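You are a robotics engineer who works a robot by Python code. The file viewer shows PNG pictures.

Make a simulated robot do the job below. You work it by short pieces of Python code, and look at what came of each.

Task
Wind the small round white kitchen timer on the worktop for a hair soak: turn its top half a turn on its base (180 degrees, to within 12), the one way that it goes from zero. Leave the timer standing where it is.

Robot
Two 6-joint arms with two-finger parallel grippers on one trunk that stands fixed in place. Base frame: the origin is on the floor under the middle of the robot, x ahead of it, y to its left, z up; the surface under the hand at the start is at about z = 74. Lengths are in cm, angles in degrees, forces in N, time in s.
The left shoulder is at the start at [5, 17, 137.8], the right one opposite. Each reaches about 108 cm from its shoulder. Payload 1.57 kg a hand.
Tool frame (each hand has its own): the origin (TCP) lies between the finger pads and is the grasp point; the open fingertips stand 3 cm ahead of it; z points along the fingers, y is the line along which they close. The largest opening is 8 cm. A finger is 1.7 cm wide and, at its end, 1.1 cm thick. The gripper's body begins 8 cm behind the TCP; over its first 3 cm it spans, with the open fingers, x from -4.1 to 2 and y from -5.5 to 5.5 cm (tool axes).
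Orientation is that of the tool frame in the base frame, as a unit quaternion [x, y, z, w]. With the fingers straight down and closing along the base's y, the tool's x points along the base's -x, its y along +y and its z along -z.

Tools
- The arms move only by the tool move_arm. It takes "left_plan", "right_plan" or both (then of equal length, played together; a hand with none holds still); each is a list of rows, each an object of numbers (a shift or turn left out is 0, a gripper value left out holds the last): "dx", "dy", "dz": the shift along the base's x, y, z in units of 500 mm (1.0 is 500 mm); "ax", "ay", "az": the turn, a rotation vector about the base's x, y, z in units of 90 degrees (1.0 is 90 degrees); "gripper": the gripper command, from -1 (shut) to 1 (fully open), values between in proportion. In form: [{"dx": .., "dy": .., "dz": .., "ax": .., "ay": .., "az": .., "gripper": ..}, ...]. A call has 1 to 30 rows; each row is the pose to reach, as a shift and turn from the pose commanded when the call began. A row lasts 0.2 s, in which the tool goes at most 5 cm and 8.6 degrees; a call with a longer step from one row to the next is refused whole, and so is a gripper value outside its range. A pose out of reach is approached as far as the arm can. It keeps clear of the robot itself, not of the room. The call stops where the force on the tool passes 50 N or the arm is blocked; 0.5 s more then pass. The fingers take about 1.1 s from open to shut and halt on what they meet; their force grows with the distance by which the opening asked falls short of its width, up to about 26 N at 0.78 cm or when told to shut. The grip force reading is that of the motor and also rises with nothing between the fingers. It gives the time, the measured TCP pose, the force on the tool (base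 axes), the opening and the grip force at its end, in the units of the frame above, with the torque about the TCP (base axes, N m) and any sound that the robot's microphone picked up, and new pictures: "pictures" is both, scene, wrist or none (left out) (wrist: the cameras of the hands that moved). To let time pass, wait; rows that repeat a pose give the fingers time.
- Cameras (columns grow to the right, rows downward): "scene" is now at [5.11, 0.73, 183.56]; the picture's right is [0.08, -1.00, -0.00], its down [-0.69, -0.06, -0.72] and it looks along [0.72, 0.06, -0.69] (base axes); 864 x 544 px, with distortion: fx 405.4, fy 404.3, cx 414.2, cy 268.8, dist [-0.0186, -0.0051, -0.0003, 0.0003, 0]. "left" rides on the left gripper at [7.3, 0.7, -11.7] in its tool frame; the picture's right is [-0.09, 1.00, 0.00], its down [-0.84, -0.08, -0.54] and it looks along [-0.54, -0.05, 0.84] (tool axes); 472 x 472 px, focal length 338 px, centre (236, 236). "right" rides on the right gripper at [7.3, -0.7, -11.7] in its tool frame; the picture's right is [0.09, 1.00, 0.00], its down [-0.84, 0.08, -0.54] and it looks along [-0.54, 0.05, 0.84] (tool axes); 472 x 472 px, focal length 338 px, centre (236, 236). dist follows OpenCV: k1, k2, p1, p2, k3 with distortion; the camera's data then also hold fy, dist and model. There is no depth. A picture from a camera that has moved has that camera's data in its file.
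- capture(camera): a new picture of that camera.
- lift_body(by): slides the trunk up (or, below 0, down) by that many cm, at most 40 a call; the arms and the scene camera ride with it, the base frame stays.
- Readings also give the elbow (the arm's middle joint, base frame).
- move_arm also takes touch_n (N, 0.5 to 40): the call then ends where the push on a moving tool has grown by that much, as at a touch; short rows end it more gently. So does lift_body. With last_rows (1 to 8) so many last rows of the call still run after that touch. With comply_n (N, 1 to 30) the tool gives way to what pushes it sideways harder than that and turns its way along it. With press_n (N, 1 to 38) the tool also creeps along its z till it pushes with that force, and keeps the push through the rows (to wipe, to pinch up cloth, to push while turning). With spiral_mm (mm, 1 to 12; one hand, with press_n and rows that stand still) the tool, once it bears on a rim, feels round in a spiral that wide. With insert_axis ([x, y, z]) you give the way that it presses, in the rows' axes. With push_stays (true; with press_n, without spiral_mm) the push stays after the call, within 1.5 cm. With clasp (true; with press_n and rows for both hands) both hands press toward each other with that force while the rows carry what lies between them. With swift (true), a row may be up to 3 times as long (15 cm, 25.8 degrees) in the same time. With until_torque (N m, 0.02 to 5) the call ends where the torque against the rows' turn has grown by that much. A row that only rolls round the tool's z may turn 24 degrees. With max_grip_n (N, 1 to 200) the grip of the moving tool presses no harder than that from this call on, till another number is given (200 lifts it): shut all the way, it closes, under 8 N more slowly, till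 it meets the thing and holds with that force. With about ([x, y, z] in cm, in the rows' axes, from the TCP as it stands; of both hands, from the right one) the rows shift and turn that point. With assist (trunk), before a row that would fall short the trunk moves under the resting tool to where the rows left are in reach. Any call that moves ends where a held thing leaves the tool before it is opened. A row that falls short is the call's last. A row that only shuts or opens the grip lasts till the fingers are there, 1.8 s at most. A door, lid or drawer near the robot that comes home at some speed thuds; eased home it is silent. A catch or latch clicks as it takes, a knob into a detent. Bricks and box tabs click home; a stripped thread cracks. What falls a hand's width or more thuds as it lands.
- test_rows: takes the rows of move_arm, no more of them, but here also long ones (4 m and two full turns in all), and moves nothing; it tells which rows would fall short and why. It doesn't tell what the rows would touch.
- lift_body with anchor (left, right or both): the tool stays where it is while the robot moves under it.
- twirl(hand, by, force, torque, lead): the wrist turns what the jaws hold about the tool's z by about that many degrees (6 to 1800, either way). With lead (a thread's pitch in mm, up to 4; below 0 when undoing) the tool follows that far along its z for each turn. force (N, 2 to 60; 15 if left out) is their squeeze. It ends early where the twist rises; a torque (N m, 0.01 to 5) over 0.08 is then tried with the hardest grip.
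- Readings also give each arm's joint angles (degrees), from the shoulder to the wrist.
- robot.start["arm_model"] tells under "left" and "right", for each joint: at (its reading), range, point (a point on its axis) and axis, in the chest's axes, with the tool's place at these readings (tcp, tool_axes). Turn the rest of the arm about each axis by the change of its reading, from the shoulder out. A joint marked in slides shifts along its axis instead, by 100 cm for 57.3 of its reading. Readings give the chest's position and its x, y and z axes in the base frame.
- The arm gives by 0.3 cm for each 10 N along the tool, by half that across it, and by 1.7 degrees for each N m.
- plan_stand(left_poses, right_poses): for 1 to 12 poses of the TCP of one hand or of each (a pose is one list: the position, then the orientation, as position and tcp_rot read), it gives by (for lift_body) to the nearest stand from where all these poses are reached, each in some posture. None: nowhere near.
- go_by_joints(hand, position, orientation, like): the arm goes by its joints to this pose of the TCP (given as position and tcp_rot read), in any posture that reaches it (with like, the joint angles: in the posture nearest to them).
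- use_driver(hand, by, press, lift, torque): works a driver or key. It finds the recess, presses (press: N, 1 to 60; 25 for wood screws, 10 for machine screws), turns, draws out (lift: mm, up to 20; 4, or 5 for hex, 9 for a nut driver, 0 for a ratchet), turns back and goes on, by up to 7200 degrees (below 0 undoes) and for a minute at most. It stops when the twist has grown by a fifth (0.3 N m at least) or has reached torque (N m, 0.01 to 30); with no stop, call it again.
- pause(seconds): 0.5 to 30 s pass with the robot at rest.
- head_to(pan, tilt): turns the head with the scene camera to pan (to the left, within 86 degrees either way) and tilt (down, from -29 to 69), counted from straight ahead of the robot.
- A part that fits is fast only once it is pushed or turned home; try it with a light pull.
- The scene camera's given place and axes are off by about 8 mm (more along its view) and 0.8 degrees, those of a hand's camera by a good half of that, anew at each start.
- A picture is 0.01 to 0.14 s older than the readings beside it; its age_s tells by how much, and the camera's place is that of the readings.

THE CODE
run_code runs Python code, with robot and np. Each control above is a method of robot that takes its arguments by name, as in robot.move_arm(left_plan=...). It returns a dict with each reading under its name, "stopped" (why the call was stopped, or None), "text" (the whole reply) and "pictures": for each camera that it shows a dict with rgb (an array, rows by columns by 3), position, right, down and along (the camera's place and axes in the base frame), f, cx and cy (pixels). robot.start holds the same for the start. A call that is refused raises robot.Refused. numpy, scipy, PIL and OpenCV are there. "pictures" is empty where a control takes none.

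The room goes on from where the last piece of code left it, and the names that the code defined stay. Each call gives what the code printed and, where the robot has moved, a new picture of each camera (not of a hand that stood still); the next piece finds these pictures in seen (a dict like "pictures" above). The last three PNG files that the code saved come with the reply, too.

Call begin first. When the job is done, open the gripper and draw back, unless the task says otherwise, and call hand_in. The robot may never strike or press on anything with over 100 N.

Request:
begin()

```text
The code runs in /workdir/runs/start0.
clock: 0.0
left_position: [79.4, 17.04, 115.62]
left_tcp_rot: [0.0, 1.0, 0.0, 0.0]
left_ft_force: [0.2, -0.4, 0.3]
left_moment: [0.0, -0.02, -0.02]
left_opening: 7.97
left_grasp_force: 0.1
left_joint angles: [0.0, 0.0, 9.0, 10.7, 0.0, -90.0, 0.0]
left_elbow: [69.41, 17.22, 137.68]
right_position: [78.04, -19.18, 115.64]
right_tcp_rot: [0.0, 1.0, 0.0, -0.001]
right_ft_force: [0.7, -0.3, -0.8]
right_moment: [0.0, -0.01, 0.01]
right_opening: 7.99
right_grasp_force: 0.1
right_joint angles: [1.7, 0.0, 8.4, 10.5, 0.0, -90.0, -1.7]
right_elbow: [67.96, -18.84, 137.56]
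trunk travel left (down, up): [-88.3, 8.7]
chest position: [0.09, 0.04, 137.76]
chest axes: [[1.0, 0.0, -0.0009], [0.0, 1.0, 0.0], [0.0009, 0.0, 1.0]]
head pan, tilt: [4.7, 43.9]
at 0 s; pictures: scene, right, left
```

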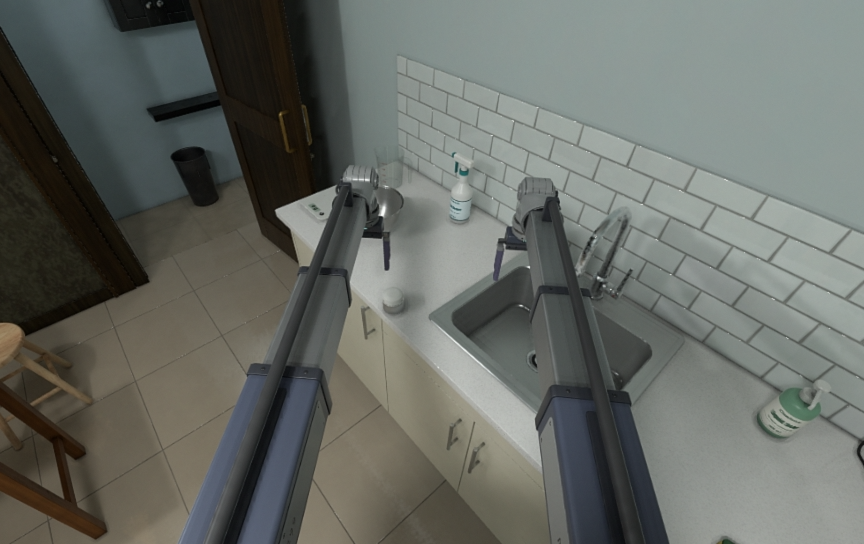

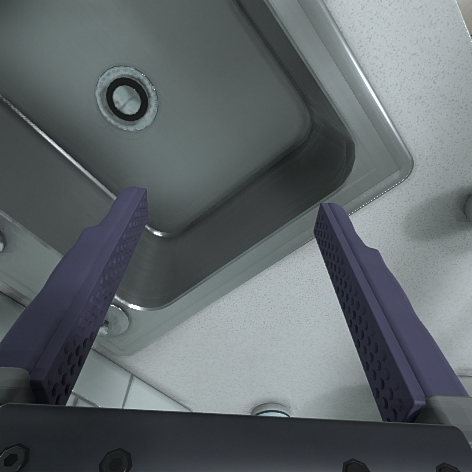

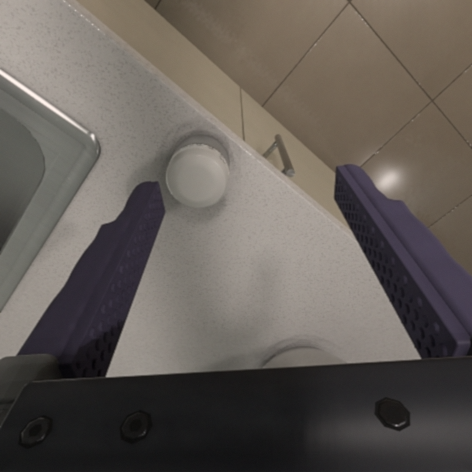

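```python
from PIL import Image
import cv2
S=robot.start
print(S.keys())
print(S['arm_model'])
for k,p in S['pictures'].items():
    print(k,{a:b for a,b in p.items() if a!='rgb'})
def ray(p,u,v):
    f=p['f'];fy=p.get('fy',f)
    x=(u-p['cx'])/f;y=(v-p['cy'])/fy
    if p.get('dist') is not None:
        K=np.array([[f,0,p['cx']],[0,fy,p['cy']],[0,0,1.]])
        x,y=cv2.undistortPoints(np.array([[[u,v]]],float),K,np.array(p['dist'],float))[0,0]
    d=np.array(p['right'])*x+np.array(p['down'])*y+np.array(p['along'])
    return np.array(p['position'],float),d/np.linalg.norm(d)
def onz(p,u,v,z):
    o,d=ray(p,u,v);return o+d*(z-o[2])/d[2]
def tri(rs):
    A=np.zeros((3,3));b=np.zeros(3)
    for o,d in rs:
        M=np.eye(3)-np.outer(d,d);A+=M;b+=M@o
    X=np.linalg.solve(A,b)
    return X,[np.linalg.norm(np.cross(X-o,d)) for o,d in rs]
def proj(p,X):
    d=np.array(X)-np.array(p['position'])
    z=d@np.array(p['along'])
    return p['cx']+p['f']*(d@np.array(p['right']))/z,p['cy']+p.get('fy',p['f'])*(d@np.array(p['down']))/z
def crop(p,u,v,r,name,s=800):
    im=Image.fromarray(np.asarray(p['rgb']).astype(np.uint8)).crop((int(u-r),int(v-r),int(u+r),int(v+r))).resize((s,s),Image.BICUBIC);im.save(name)
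P=S['pictures']
print(tri([ray(P['scene'],393,295),ray(P['left'],197,177)]))
crop(P['scene'],394,300,40,'a.png');crop(P['left'],197,172,60,'b.png')
Image.fromarray(P['scene']['rgb']).resize((1728,1088),Image.BICUBIC).save('c.png')
```

```text
dict_keys(['stopped', 'text', 'clock', 'left_position', 'left_tcp_rot', 'left_ft_force', 'left_moment', 'left_opening', 'left_grasp_force', 'left_joint angles', 'left_elbow', 'right_position', 'right_tcp_rot', 'right_ft_force', 'right_moment', 'right_opening', 'right_grasp_force', 'right_joint angles', 'right_elbow', 'trunk travel left (down, up)', 'chest position', 'chest axes', 'head pan, tilt', 'pictures', 'arm_model'])
{'left': {'at': [0.0, 0.0, 8.98, 10.65, 0.0, -90.01, 0.0], 'range': [[-107.0, 107.0], [0.0, 0.0], [0.0, 14.0], [0.0, 14.0], [-164.0, 164.0], [-115.0, 115.0], [-172.0, 172.0]], 'point': [[4.89, 17.0, -10.93], [4.88, 17.0, 0.07], [48.54, 17.0, 0.11], [69.13, 17.0, 0.13], [69.13, 17.0, 0.13], [79.13, 17.0, 0.14], [79.14, 17.0, -6.36]], 'axis': [[-0.0009, 0.0, 1.0], [0.0, 0.0, 0.0], [1.0, 0.0, 0.0009], [1.0, 0.0, 0.0009], [-1.0, 0.0, -0.0009], [0.0, -1.0, 0.0], [-0.0008, 0.0, 1.0]], 'slides': [False, False, True, True, False, False, False], 'tcp': [79.15, 17.0, -21.86], 'tool_axes': [[-1.0, 0.0, -0.0008], [0.0, 1.0, 0.0], [0.0008, 0.0, -1.0]]}, 'right': {'at': [1.7, 0.0, 8.41, 10.46, 0.0, -90.0, -1.69], 'range': [[-107.0, 107.0], [0.0, 0.0], [0.0, 14.0], [0.0, 14.0], [-164.0, 164.0], [-115.0, 115.0], [-172.0, 172.0]], 'point': [[4.89, -17.0, -10.93], [4.88, -17.0, 0.07], [47.54, -18.26, 0.11], [67.79, -18.86, 0.13], [67.79, -18.86, 0.13], [77.79, -19.15, 0.14], [77.8, -19.15, -6.36]], 'axis': [[0.0009, 0.0, -1.0], [0.0, 0.0, 0.0], [0.9996, -0.0296, 0.0009], [0.9996, -0.0296, 0.0009], [0.9996, -0.0296, 0.0009], [-0.0296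, -0.9996, 0.0001], [0.0009, -0.0001, -1.0]], 'slides': [False, False, True, True, False, False, False], 'tcp': [77.81, -19.16, -21.86], 'tool_axes': [[-1.0, 0.0, -0.0009], [0.0, 1.0, -0.0001], [0.0009, -0.0001, -1.0]]}}
scene {'position': array([  5.11,   0.73, 183.56]), 'right': array([ 8.170e-02, -9.967e-01, -1.000e-04]), 'down': array([-0.6917, -0.0567, -0.7199]), 'along': array([ 0.7175,  0.0589, -0.694 ]), 'f': 405.4, 'cx': 414.2, 'cy': 268.8, 'fy': 404.3, 'dist': array([-0.0186, -0.0051, -0.0003,  0.0003,  0.    ]), 'model': 'radial', 'age_s': 0.025}
right {'position': array([ 70.75, -19.98, 127.41]), 'right': array([-9.290e-02,  9.957e-01, -4.000e-04]), 'down': array([0.8368, 0.0783, 0.5419]), 'along': array([ 0.5396,  0.05  , -0.8404]), 'f': 337.6, 'cx': 236.0, 'cy': 236.0, 'age_s': 0.033}
left {'position': array([ 72.1 ,  17.72, 127.3 ]), 'right': array([9.170e-02, 9.958e-01, 1.000e-04]), 'down': array([ 0.8378, -0.0771,  0.5404]), 'along': array([ 0.5381, -0.0495, -0.8414]), 'f': 337.6, 'cx': 236.0, 'cy': 236.0, 'age_s': 0.027}
(array([84.5688626 , 13.06866293, 95.93415129]), [np.float64(0.48096237493100713), np.float64(0.4809623749309996)])
at 0 s; pictures: a.png, b.png, c.png
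```

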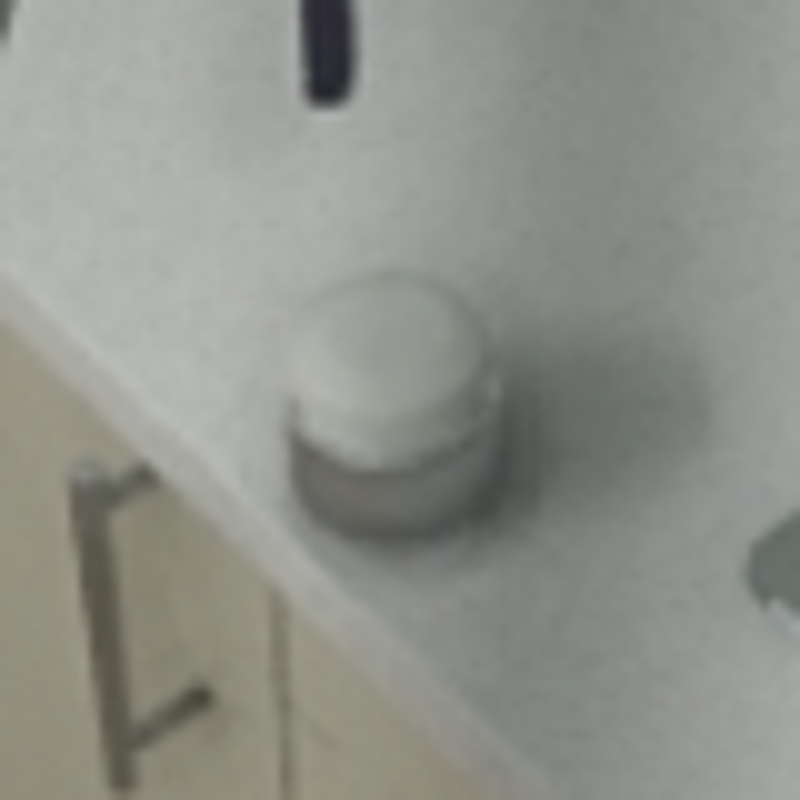

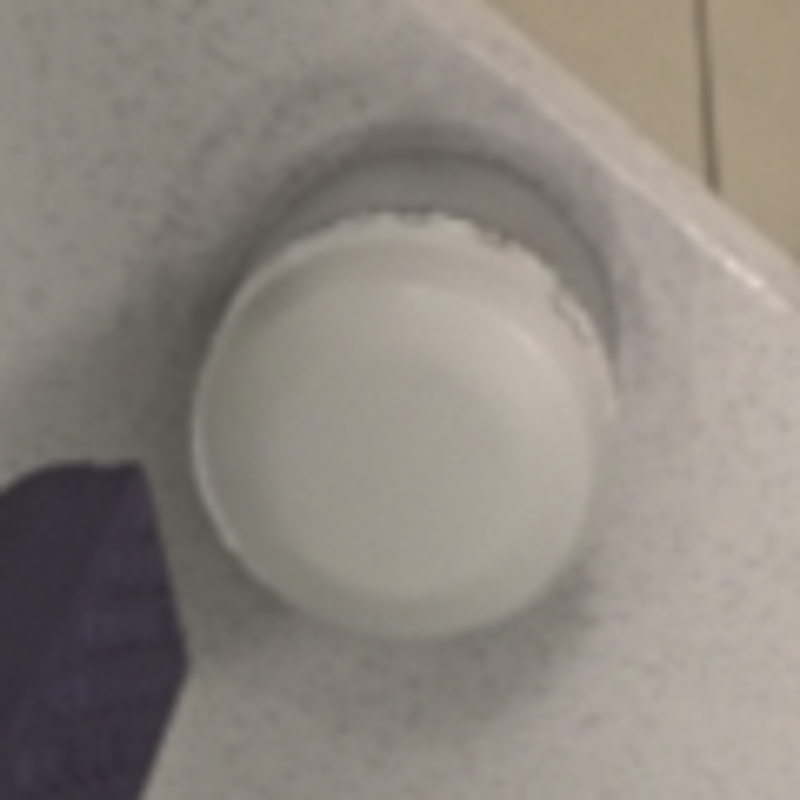

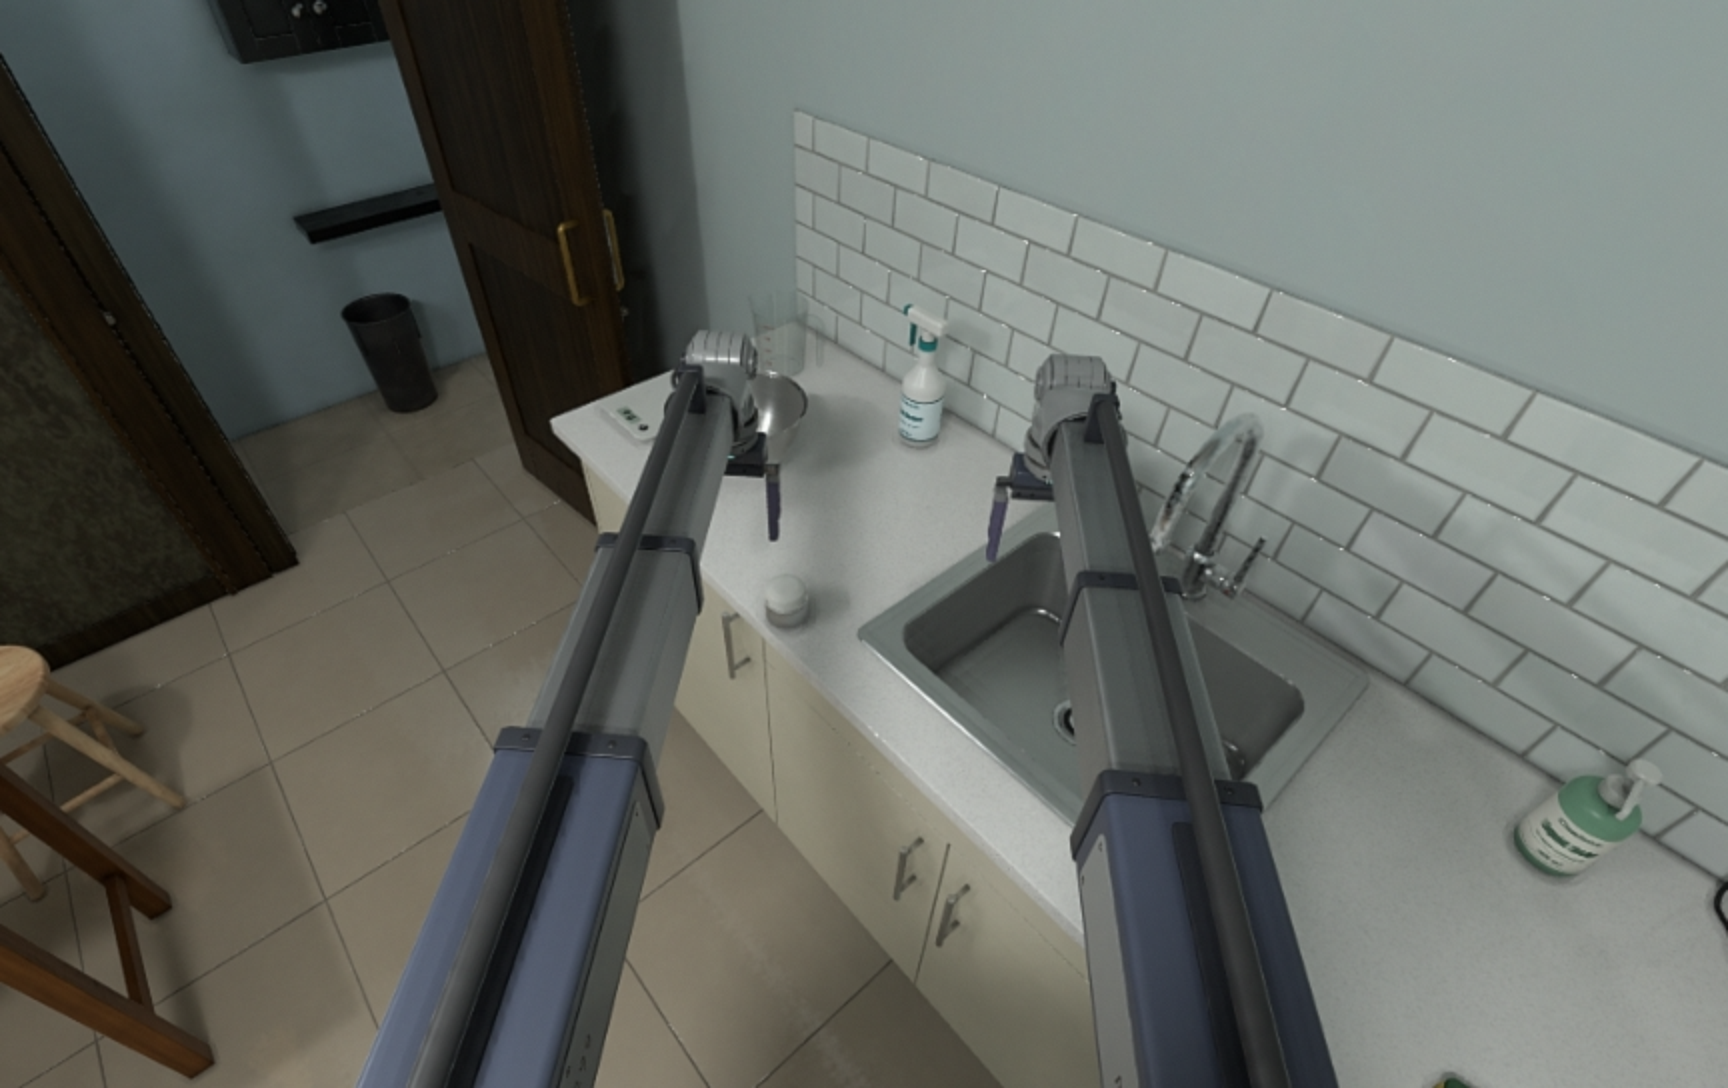

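```python
print('sink corner',tri([ray(P['scene'],429,317),ray(P['left'],100,140),ray(P['right'],413,167)]))
for z in (90,):
    for nm,uv in dict(edgeA=(276,211),edgeB=(382,318),edgeC=(540,470),sink=(429,317),sinkB=(685,339),tapbase=(596,295),spray=(460,220),bowl=(385,225),soap=(778,430),scale=(315,212),timer=(393,308)).items():
        print(nm,onz(P['scene'],*uv,z).round(1))
    for uv in [(75,0),(230,135),(350,235)]: print('Ledge',onz(P['left'],*uv,z).round(1))
print(robot.test_rows(left_plan=[dict(dz=-0.3)]))
print(robot.test_rows(left_plan=[dict(dz=-0.04)])['text'])
```

```text
sink corner (array([82.48997794,  2.03740934, 89.72511266]), [np.float64(0.7606172439684743), np.float64(0.6799033772948695), np.float64(0.8923726945431123)])
edgeA [130.   65.3  90. ]
edgeB [80.1 16.4 90. ]
edgeC [ 40.2 -24.2  90. ]
sink [81.6  2.6 90. ]
sinkB [ 79.4 -70.4  90. ]
tapbase [ 94.7 -48.9  90. ]
spray [130.   -6.5  90. ]
bowl [124.6  21.5  90. ]
soap [ 53.4 -82.6  90. ]
scale [130.6  49.9  90. ]
timer [84.3 13.7 90. ]
Ledge [69.3  3.3 90. ]
Ledge [82.7 16.1 90. ]
Ledge [97.2 30.4 90. ]
{'stopped': None, 'text': "left hand would fall short: row 1 (row 1: the arm can't take that pose from this posture; short by 14.9 cm and 0.0 degrees; the last pose is in reach with the trunk moved by -15.0 cm; with assist the robot looks for a place from which the rows are in reach)", 'left hand would fall short': "row 1 (row 1: the arm can't take that pose from this posture; short by 14.9 cm and 0.0 degrees; the last pose is in reach with the trunk moved by -15.0 cm; with assist the robot looks for a place from which the rows are in reach)", 'pictures': {}}
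left hand would fall short: row 1 (row 1: the arm can't take that pose from this posture; short by 2.0 cm and 0.0 degrees; no clear posture reaches the last pose from here; with assist the robot looks for a place from which the rows are in reach)
at 0 s; pictures: scene
```

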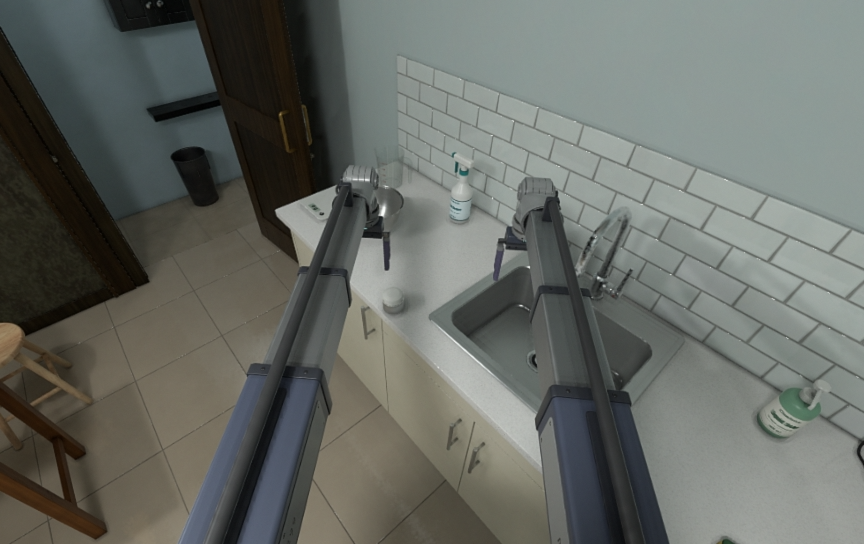

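```python
from scipy.spatial.transform import Rotation as Rot, Slerp
last=S
def upd(r):
    global last
    if 'left_position' in r: last=r
    return r
def brief(r):
    print('stopped:',r['stopped'],'clock',r.get('clock'),'chest',r.get('chest position'))
    for h in ('left','right'):
        print(h,r[h+'_position'],r[h+'_tcp_rot'],'F',r[h+'_ft_force'],'M',r[h+'_moment'],'open',r[h+'_opening'],r[h+'_grasp_force'],r[h+'_joint angles'])
def cur(h):
    return np.array(last[h+'_position'],float),Rot.from_quat(last[h+'_tcp_rot'])
def ori(head,pitch,roll=0):
    # fingers down, pitched forward by pitch, heading about base z; roll about tool z
    return Rot.from_euler('z',head,degrees=True)*Rot.from_euler('y',-pitch,degrees=True)*Rot.from_quat([0,1,0,0])*Rot.from_euler('z',roll,degrees=True)
def nsteps(h,Wxy,R1,cm=3.0,deg=6):
    p0,R0=cur(h);W0=p0-22*R0.as_matrix()[:,2]
    ang=np.degrees((R1*R0.inv()).magnitude())
    dz=np.degrees(np.arccos(np.clip(R0.as_matrix()[:,2]@R1.as_matrix()[:,2],-1,1)))
    return int(max(2,np.ceil(ang/deg),np.ceil((np.linalg.norm(np.array(Wxy)-W0[:2])+22*np.radians(dz))/cm)))
def rows(h,Wxy,R1,n,g=None):
    p0,R0=cur(h);W0=p0-22*R0.as_matrix()[:,2];W1=np.array([Wxy[0],Wxy[1],W0[2]])
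    sl=Slerp([0,1],Rot.concatenate([R0,R1]));out=[]
    for i in range(1,n+1):
        t=i/n;R=sl(t);p=W0+t*(W1-W0)+22*R.as_matrix()[:,2]
        d=(p-p0)/50;a=(R*R0.inv()).as_rotvec(degrees=True)/90
        r=dict(dx=d[0],dy=d[1],dz=d[2],ax=a[0],ay=a[1],az=a[2]);r={k:float(v) for k,v in r.items()}
        if g is not None:r['gripper']=g
        out.append(r)
    return out
def go(L=None,R=None,pictures='both',test=True,**kw):
    tg={h:t for h,t in (('left',L),('right',R)) if t is not None}
    n=min(30,max(nsteps(h,t[0],t[1]) for h,t in tg.items()))
    pl={h+'_plan':rows(h,t[0],t[1],n) for h,t in tg.items()}
    if test:
        t=robot.test_rows(**pl)['text'];print(t)
        if 'would fall short' in t: return None
    r=upd(robot.move_arm(**pl,pictures=pictures,**kw));brief(r);return r
T=np.array([84.5,13.0])
def around(az,d): return T+d*np.array([np.cos(np.radians(az)),np.sin(np.radians(az))])
print(ori(0,40).as_matrix().round(2))
r=go(L=(around(150,24),ori(-30,35)),R=(around(225,32),ori(45,40)))
```

```text
[[-0.77  0.    0.64]
 [ 0.    1.    0.  ]
 [-0.64  0.   -0.77]]
every row is in reach
stopped: None clock 3.1 chest [0.06, 0.06, 137.79]
left [74.56, 18.76, 119.57] [0.247, 0.921, -0.077, 0.29] F [0.0, -0.7, 0.4] M [0.03, -0.01, 0.02] open 7.97 0.1 [7.9, 0.0, 4.6, 6.3, 23.2, -63.0, -43.5]
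right [71.77, 0.35, 120.77] [-0.36, 0.868, 0.13, 0.315] F [-0.4, 0.2, 1.1] M [-0.04, -0.03, 0.03] open 7.99 0.0 [-7.4, 0.0, 4.0, 5.9, 27.0, -59.5, -45.2]
at 3 s; pictures: scene, right, left
```

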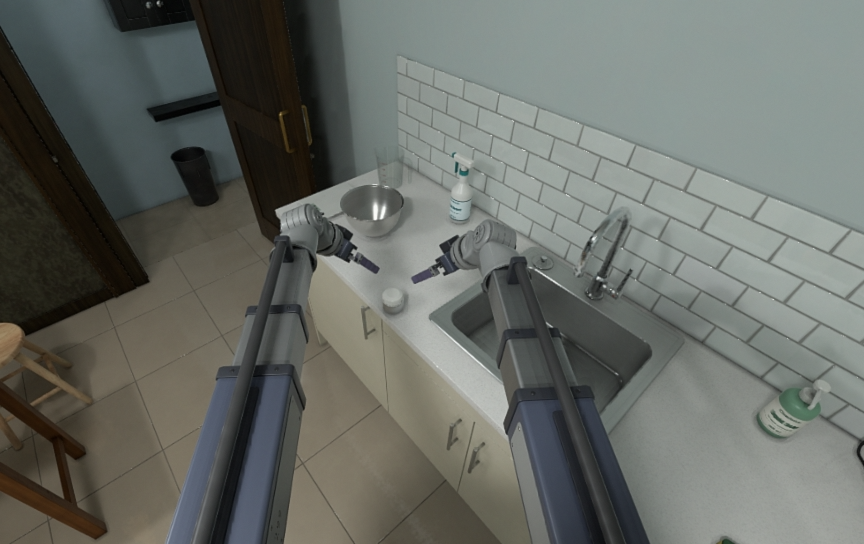

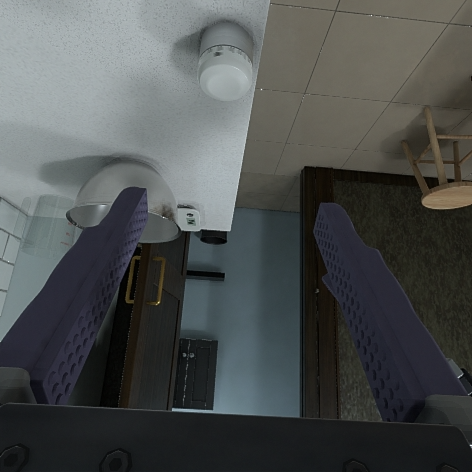

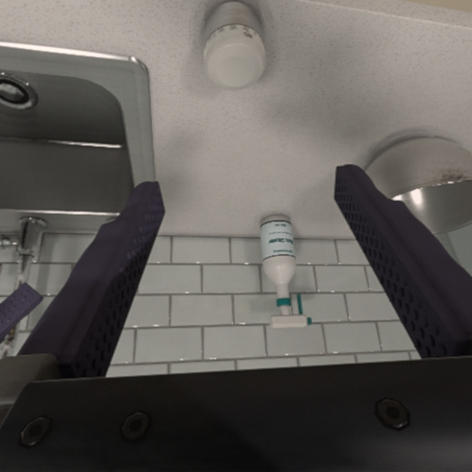

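```python
V0=dict(seen)
print(tri([ray(seen['left'],234,66),ray(seen['right'],225,82),ray(P['left'],197,179)]))
r=upd(robot.lift_body(by=-18));brief(r)
def cap(c):
    r=robot.capture(camera=c);return r['pictures'][c]
def look(c,X=None,r=80,name=None,flip=True,n=1):
    ps=[cap(c) for _ in range(n)];p=dict(ps[0]);p['rgb']=np.mean([q['rgb'] for q in ps],0).round().astype(np.uint8)
    u,v=proj(p,[T[0],T[1],93] if X is None else X)
    im=Image.fromarray(p['rgb']).crop((int(u-r),int(v-r),int(u+r),int(v+r))).resize((900,900),Image.BICUBIC)
    if flip: im=im.rotate(180)
    im.save(name or c+'.png');return p
pl=look('left');pr=look('right')
```

```text
(array([85.39310508, 12.68448126, 96.4688395 ]), [np.float64(0.25660908106677977), np.float64(0.6919258046567822), np.float64(0.49076878607674135)])
stopped: None clock 5.7 chest [0.09, 0.06, 119.67]
left [74.46, 18.96, 101.67] [0.246, 0.921, -0.078, 0.293] F [0.4, 0.0, 0.8] M [0.01, -0.02, 0.01] open 7.97 0.1 [7.9, 0.0, 4.6, 6.3, 23.4, -62.9, -43.6]
right [71.88, 0.38, 102.85] [-0.36, 0.868, 0.132, 0.316] F [-0.7, -1.0, 0.0] M [-0.01, 0.0, 0.01] open 7.99 0.0 [-7.3, 0.0, 4.0, 5.9, 27.3, -59.4, -45.3]
at 6 s; pictures: scene, right, left, left.png, right.png
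```

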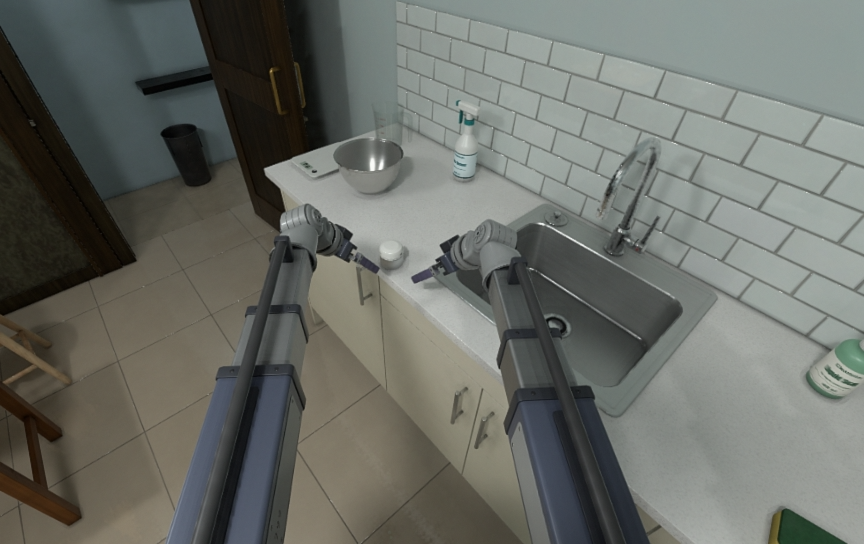

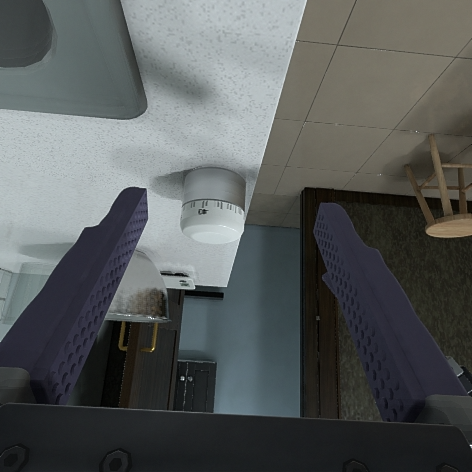

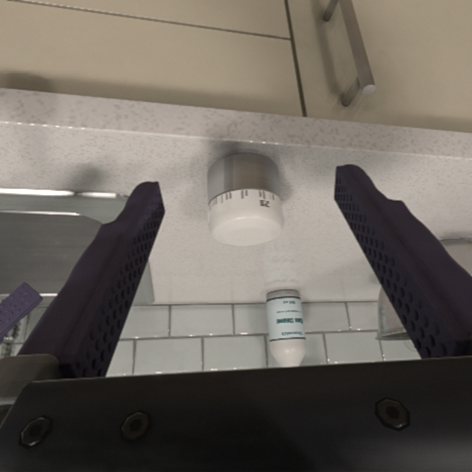

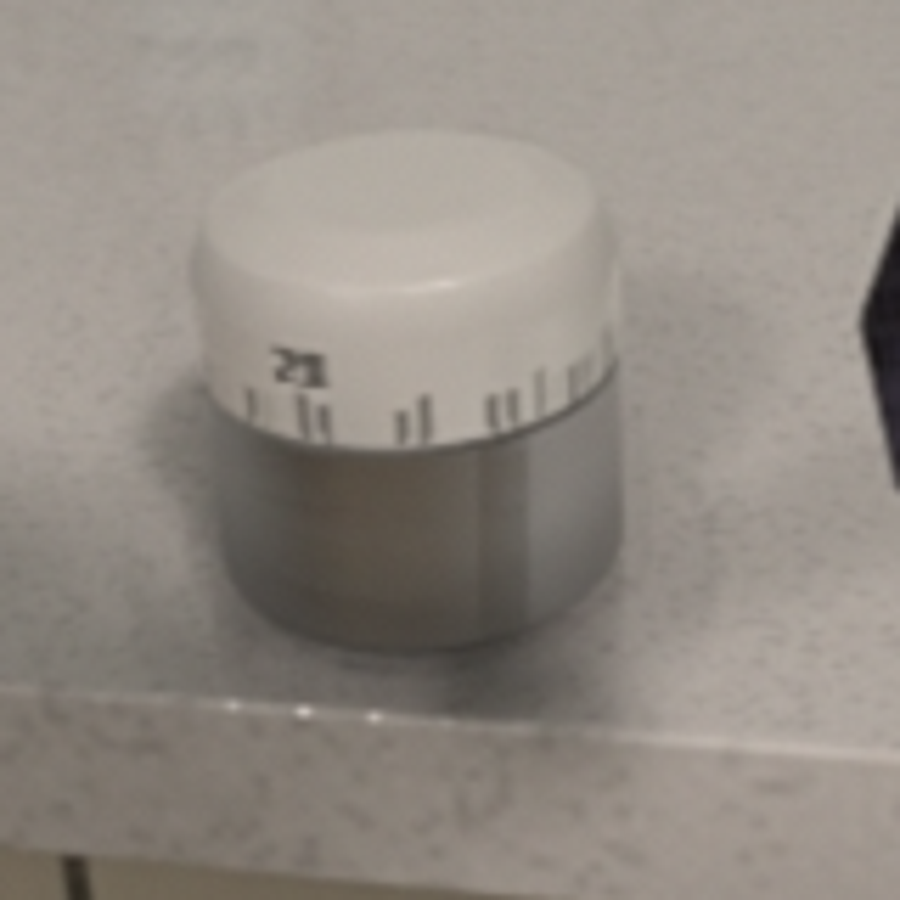

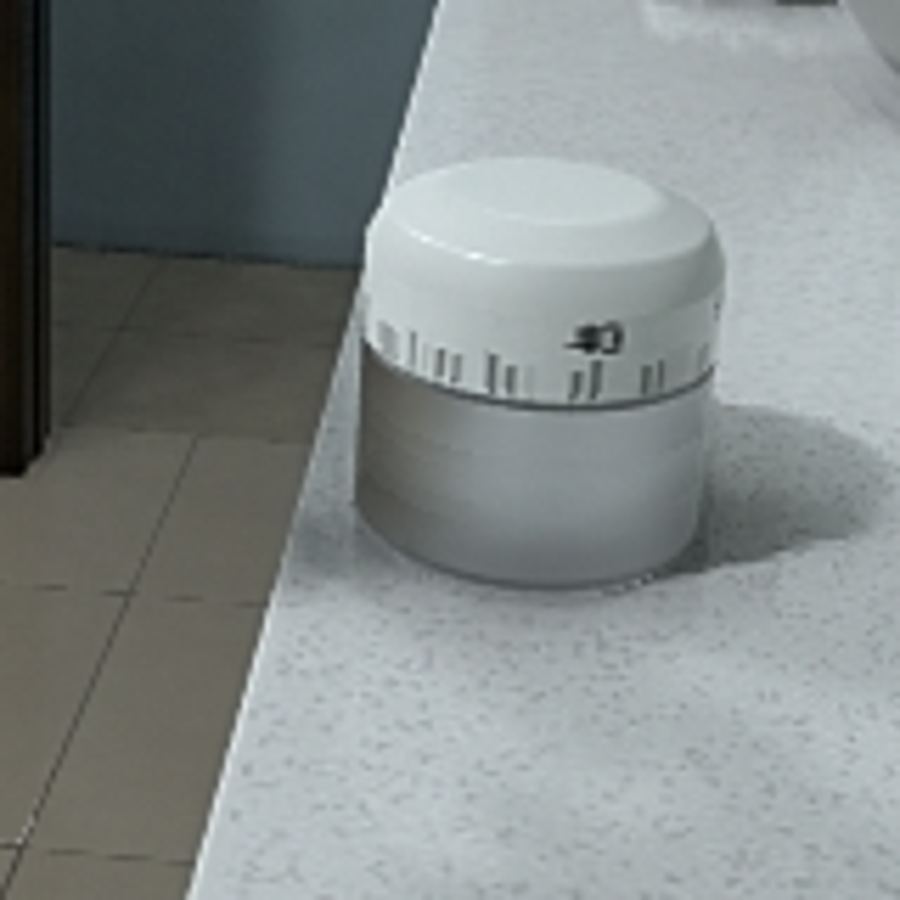

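```python
V1=dict(left=pl,right=pr)
r=upd(robot.lift_body(by=6))
T=np.array([85.0,12.8])
r=go(R=(around(-75,26),ori(105,22)),L=((80,20),ori(-60,0)),pictures='none')
r=go(L=((92.5,14),ori(-160,0)))
pl=look('left');pr=look('right')
```

```text
every row is in reach
stopped: None clock 11.1 chest [-0.02, -0.01, 125.67]
left [80.05, 20.02, 103.66] [0.5, 0.866, 0.002, -0.001] F [0.5, 0.7, -0.1] M [0.01, 0.01, -0.01] open 7.97 0.0 [2.2, 0.0, 9.2, 10.8, -0.2, -90.0, -62.2]
right [89.73, -4.45, 105.28] [0.776, -0.6, -0.153, -0.117] F [-0.4, 0.0, -0.6] M [0.01, 0.01, -0.02] open 7.99 0.1 [-3.0, 0.0, 13.2, 13.6, 21.7, -94.3, -100.7]
left hand would fall short: row 17 (row 17: joint 2, 3 at its end (1 is at the shoulder); short by 0.4 cm and 2.0 degrees; no clear posture reaches the last pose from here; with assist the robot looks for a place from which the rows are in reach)
at 11 s; pictures: scene, right, left, left.png, right.png
```

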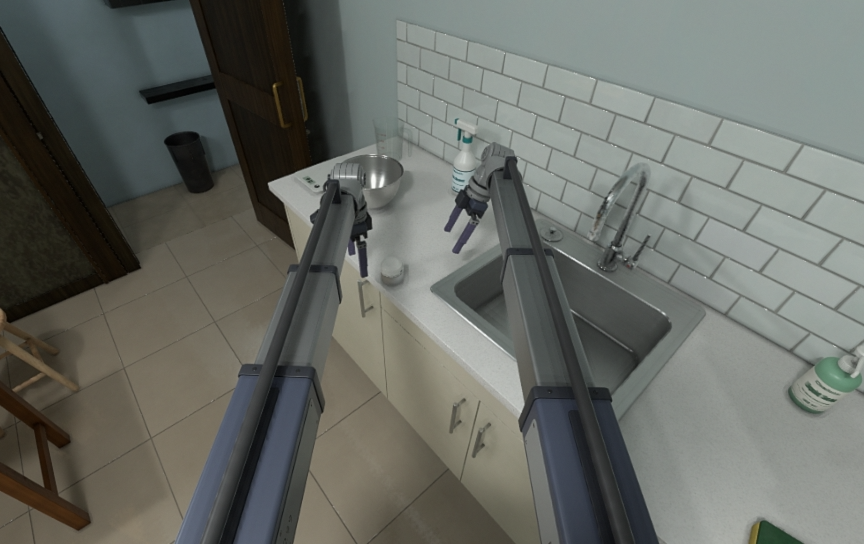

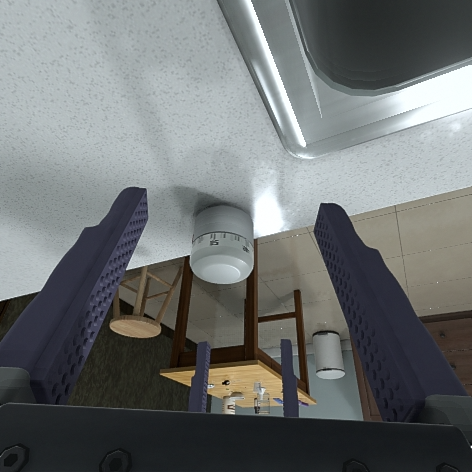

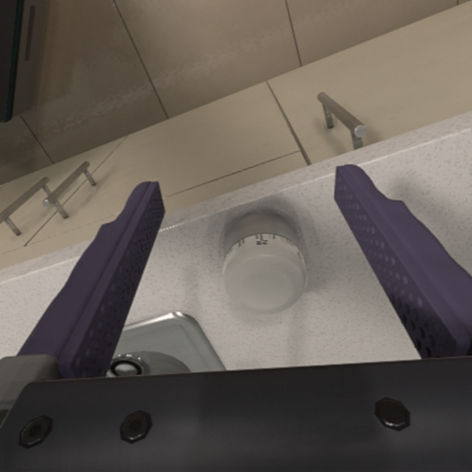

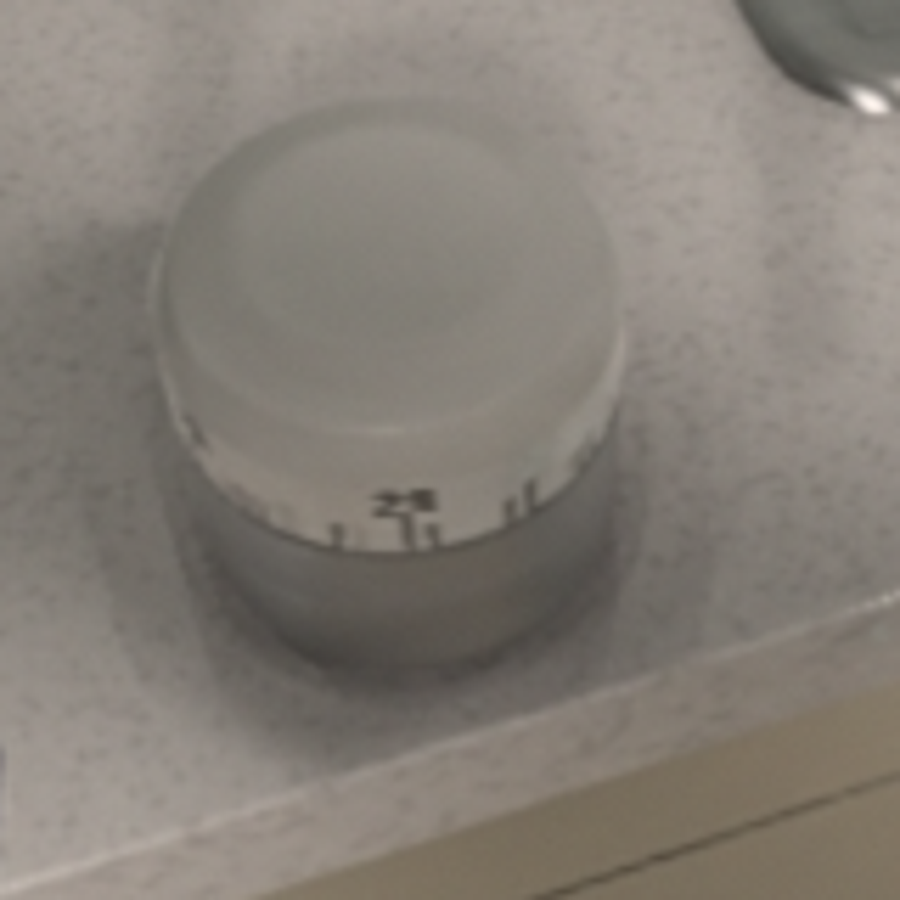

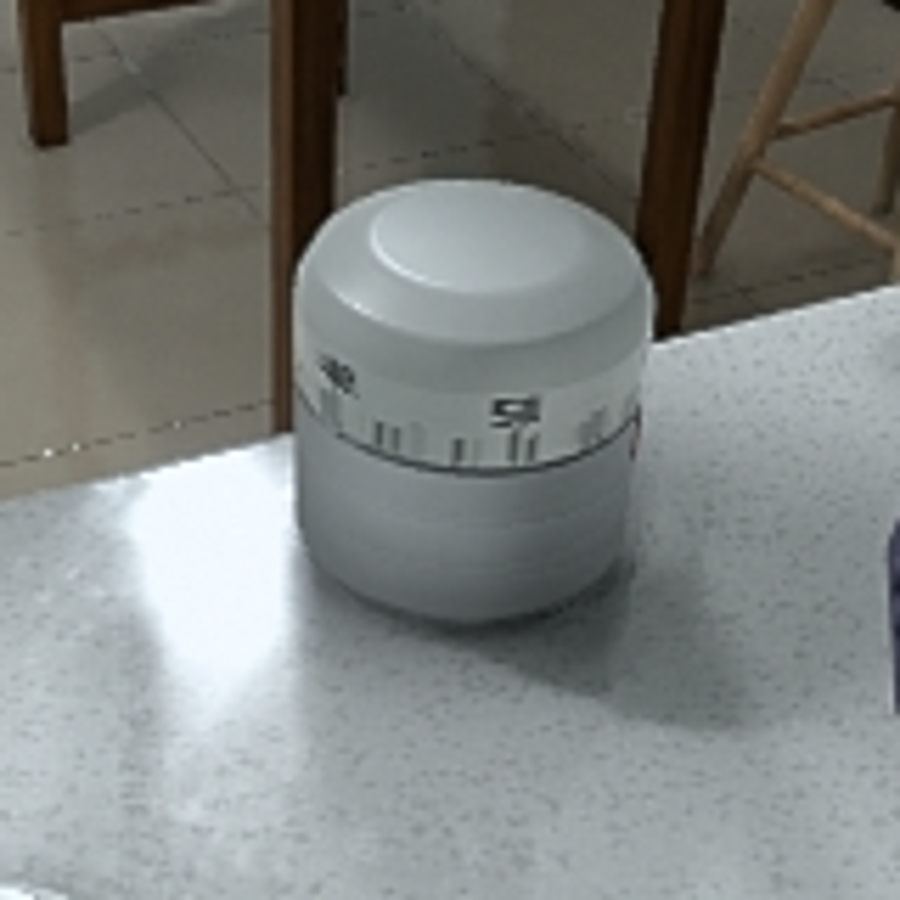

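```python
V2=dict(left=pl,right=pr)
r=go(L=((91.3,15),ori(-155,0)),pictures='none')
pl=look('left',n=3);pr=look('right',n=3)
```

```text
every row is in reach
stopped: None clock 15.5 chest [-0.01, -0.02, 125.67]
left [91.28, 14.97, 103.58] [0.976, 0.217, 0.001, 0.0] F [-0.2, -0.6, -0.1] M [-0.04, -0.03, -0.02] open 7.97 0.1 [-1.4, 0.0, 12.8, 13.6, 0.0, -89.9, -153.5]
right [89.71, -4.45, 105.27] [0.776, -0.6, -0.152, -0.117] F [-0.2, -0.8, -1.3] M [-0.01, -0.01, 0.03] open 7.99 0.1 [-3.0, 0.0, 13.1, 13.6, 21.7, -94.3, -100.8]
at 15 s; pictures: scene, left, left.png, right.png
```

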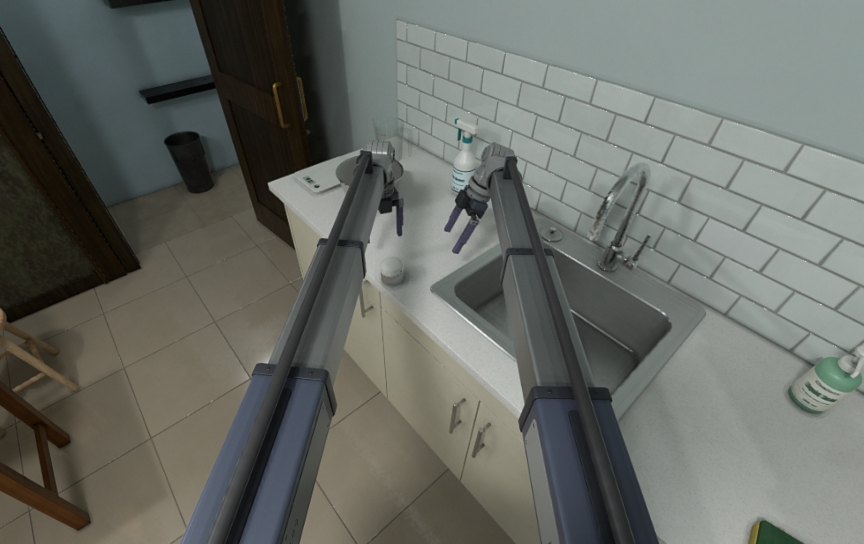

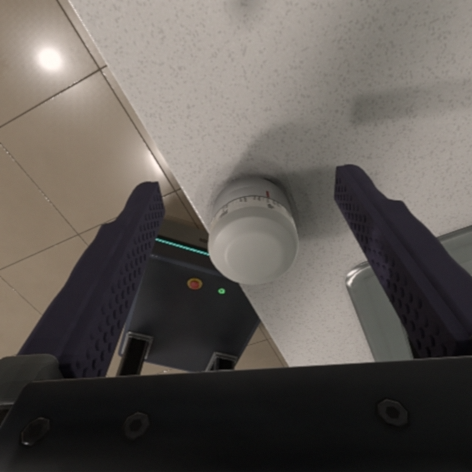

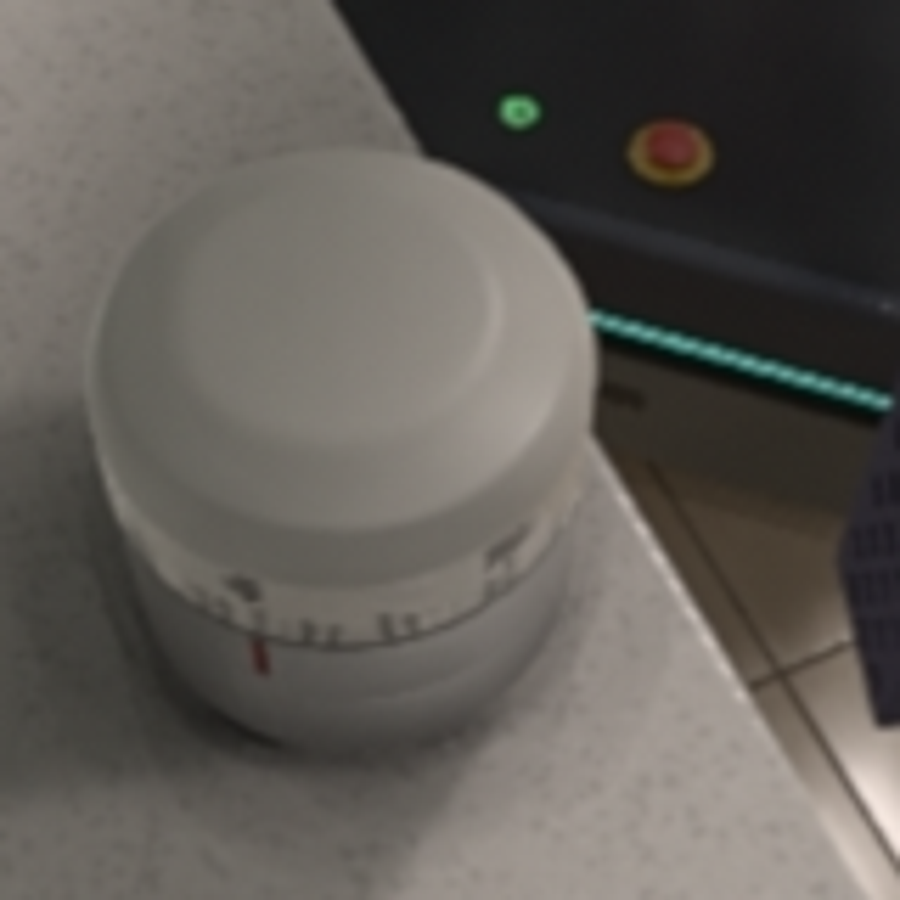

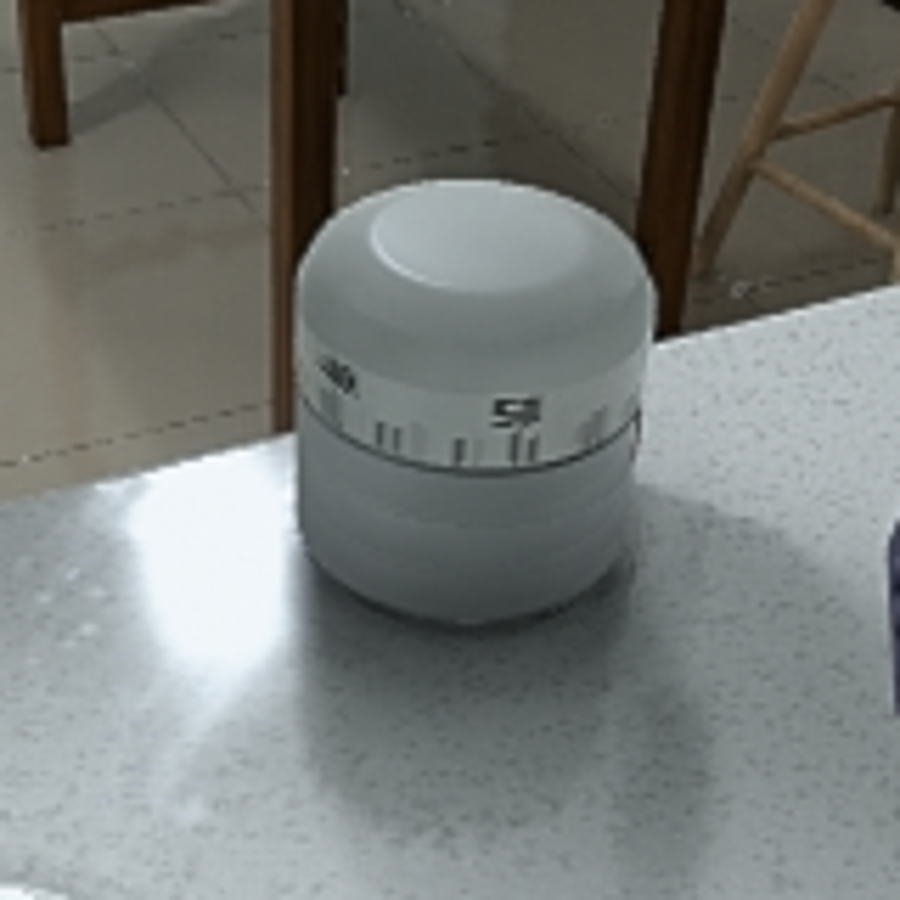

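```python
V3=dict(left=pl,right=pr)
views=[]
for hd in (-140,-50,40):
    r=go(L=((85,12.8),ori(hd,0)),pictures='none',test=False)
    r=upd(robot.pause(seconds=0.5))
    p=look('left',X=[85,12.8,95],name=f'v{hd}.png',flip=False,r=75,n=2)
    views.append((hd,np.array(r['left_position']),r['left_tcp_rot'],p))
    print(hd,r['left_position'],r['left_tcp_rot'],proj(p,[85,12.8,95]))
```

```text
stopped: None clock 16.5 chest [-0.01, -0.03, 125.67]
left [85.04, 12.57, 103.54] [0.94, 0.341, 0.001, 0.0] F [-0.3, 0.0, -0.9] M [-0.04, 0.0, 0.0] open 7.97 0.0 [-3.2, 0.0, 11.1, 11.8, 0.0, -89.9, -136.9]
right [89.74, -4.45, 105.27] [0.776, -0.6, -0.153, -0.117] F [0.1, -0.2, -0.6] M [-0.02, -0.01, -0.04] open 7.99 0.1 [-3.0, 0.0, 13.2, 13.6, 21.7, -94.3, -100.7]
-140 [85.06, 12.56, 103.54] [0.94, 0.34, 0.0, 0.0] (np.float64(234.2691539152596), np.float64(156.44403281361866))
stopped: None clock 20.6 chest [-0.02, -0.03, 125.67]
left [85.02, 12.91, 103.69] [0.42, 0.907, 0.0, 0.0] F [0.4, -0.5, 0.0] M [-0.02, 0.0, -0.03] open 7.97 0.0 [-2.9, 0.0, 11.1, 11.8, 0.0, -89.9, -46.9]
right [89.73, -4.46, 105.27] [0.776, -0.6, -0.153, -0.117] F [0.3, -0.6, -0.5] M [-0.02, 0.04, -0.03] open 7.99 0.0 [-3.0, 0.0, 13.2, 13.6, 21.7, -94.3, -100.7]
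-50 [85.02, 12.92, 103.69] [0.422, 0.907, 0.0, 0.001] (np.float64(233.1375779067568), np.float64(159.7811363472521))
stopped: None clock 24.5 chest [-0.01, -0.03, 125.67]
left [84.97, 12.82, 103.61] [-0.343, 0.939, 0.002, -0.001] F [0.1, -0.4, -1.0] M [0.01, 0.0, -0.02] open 7.97 0.1 [-3.0, 0.0, 11.1, 11.8, -0.2, -90.1, 43.3]
right [89.74, -4.46, 105.27] [0.776, -0.6, -0.153, -0.117] F [-0.2, 0.6, 1.1] M [0.0, 0.0, -0.04] open 7.99 0.0 [-3.0, 0.0, 13.2, 13.6, 21.7, -94.3, -100.7]
40 [84.96, 12.84, 103.61] [-0.342, 0.94, 0.002, -0.001] (np.float64(233.4474618920844), np.float64(155.81630625682115))
at 25 s; pictures: scene, left, v-140.png, v-50.png, v40.png
```

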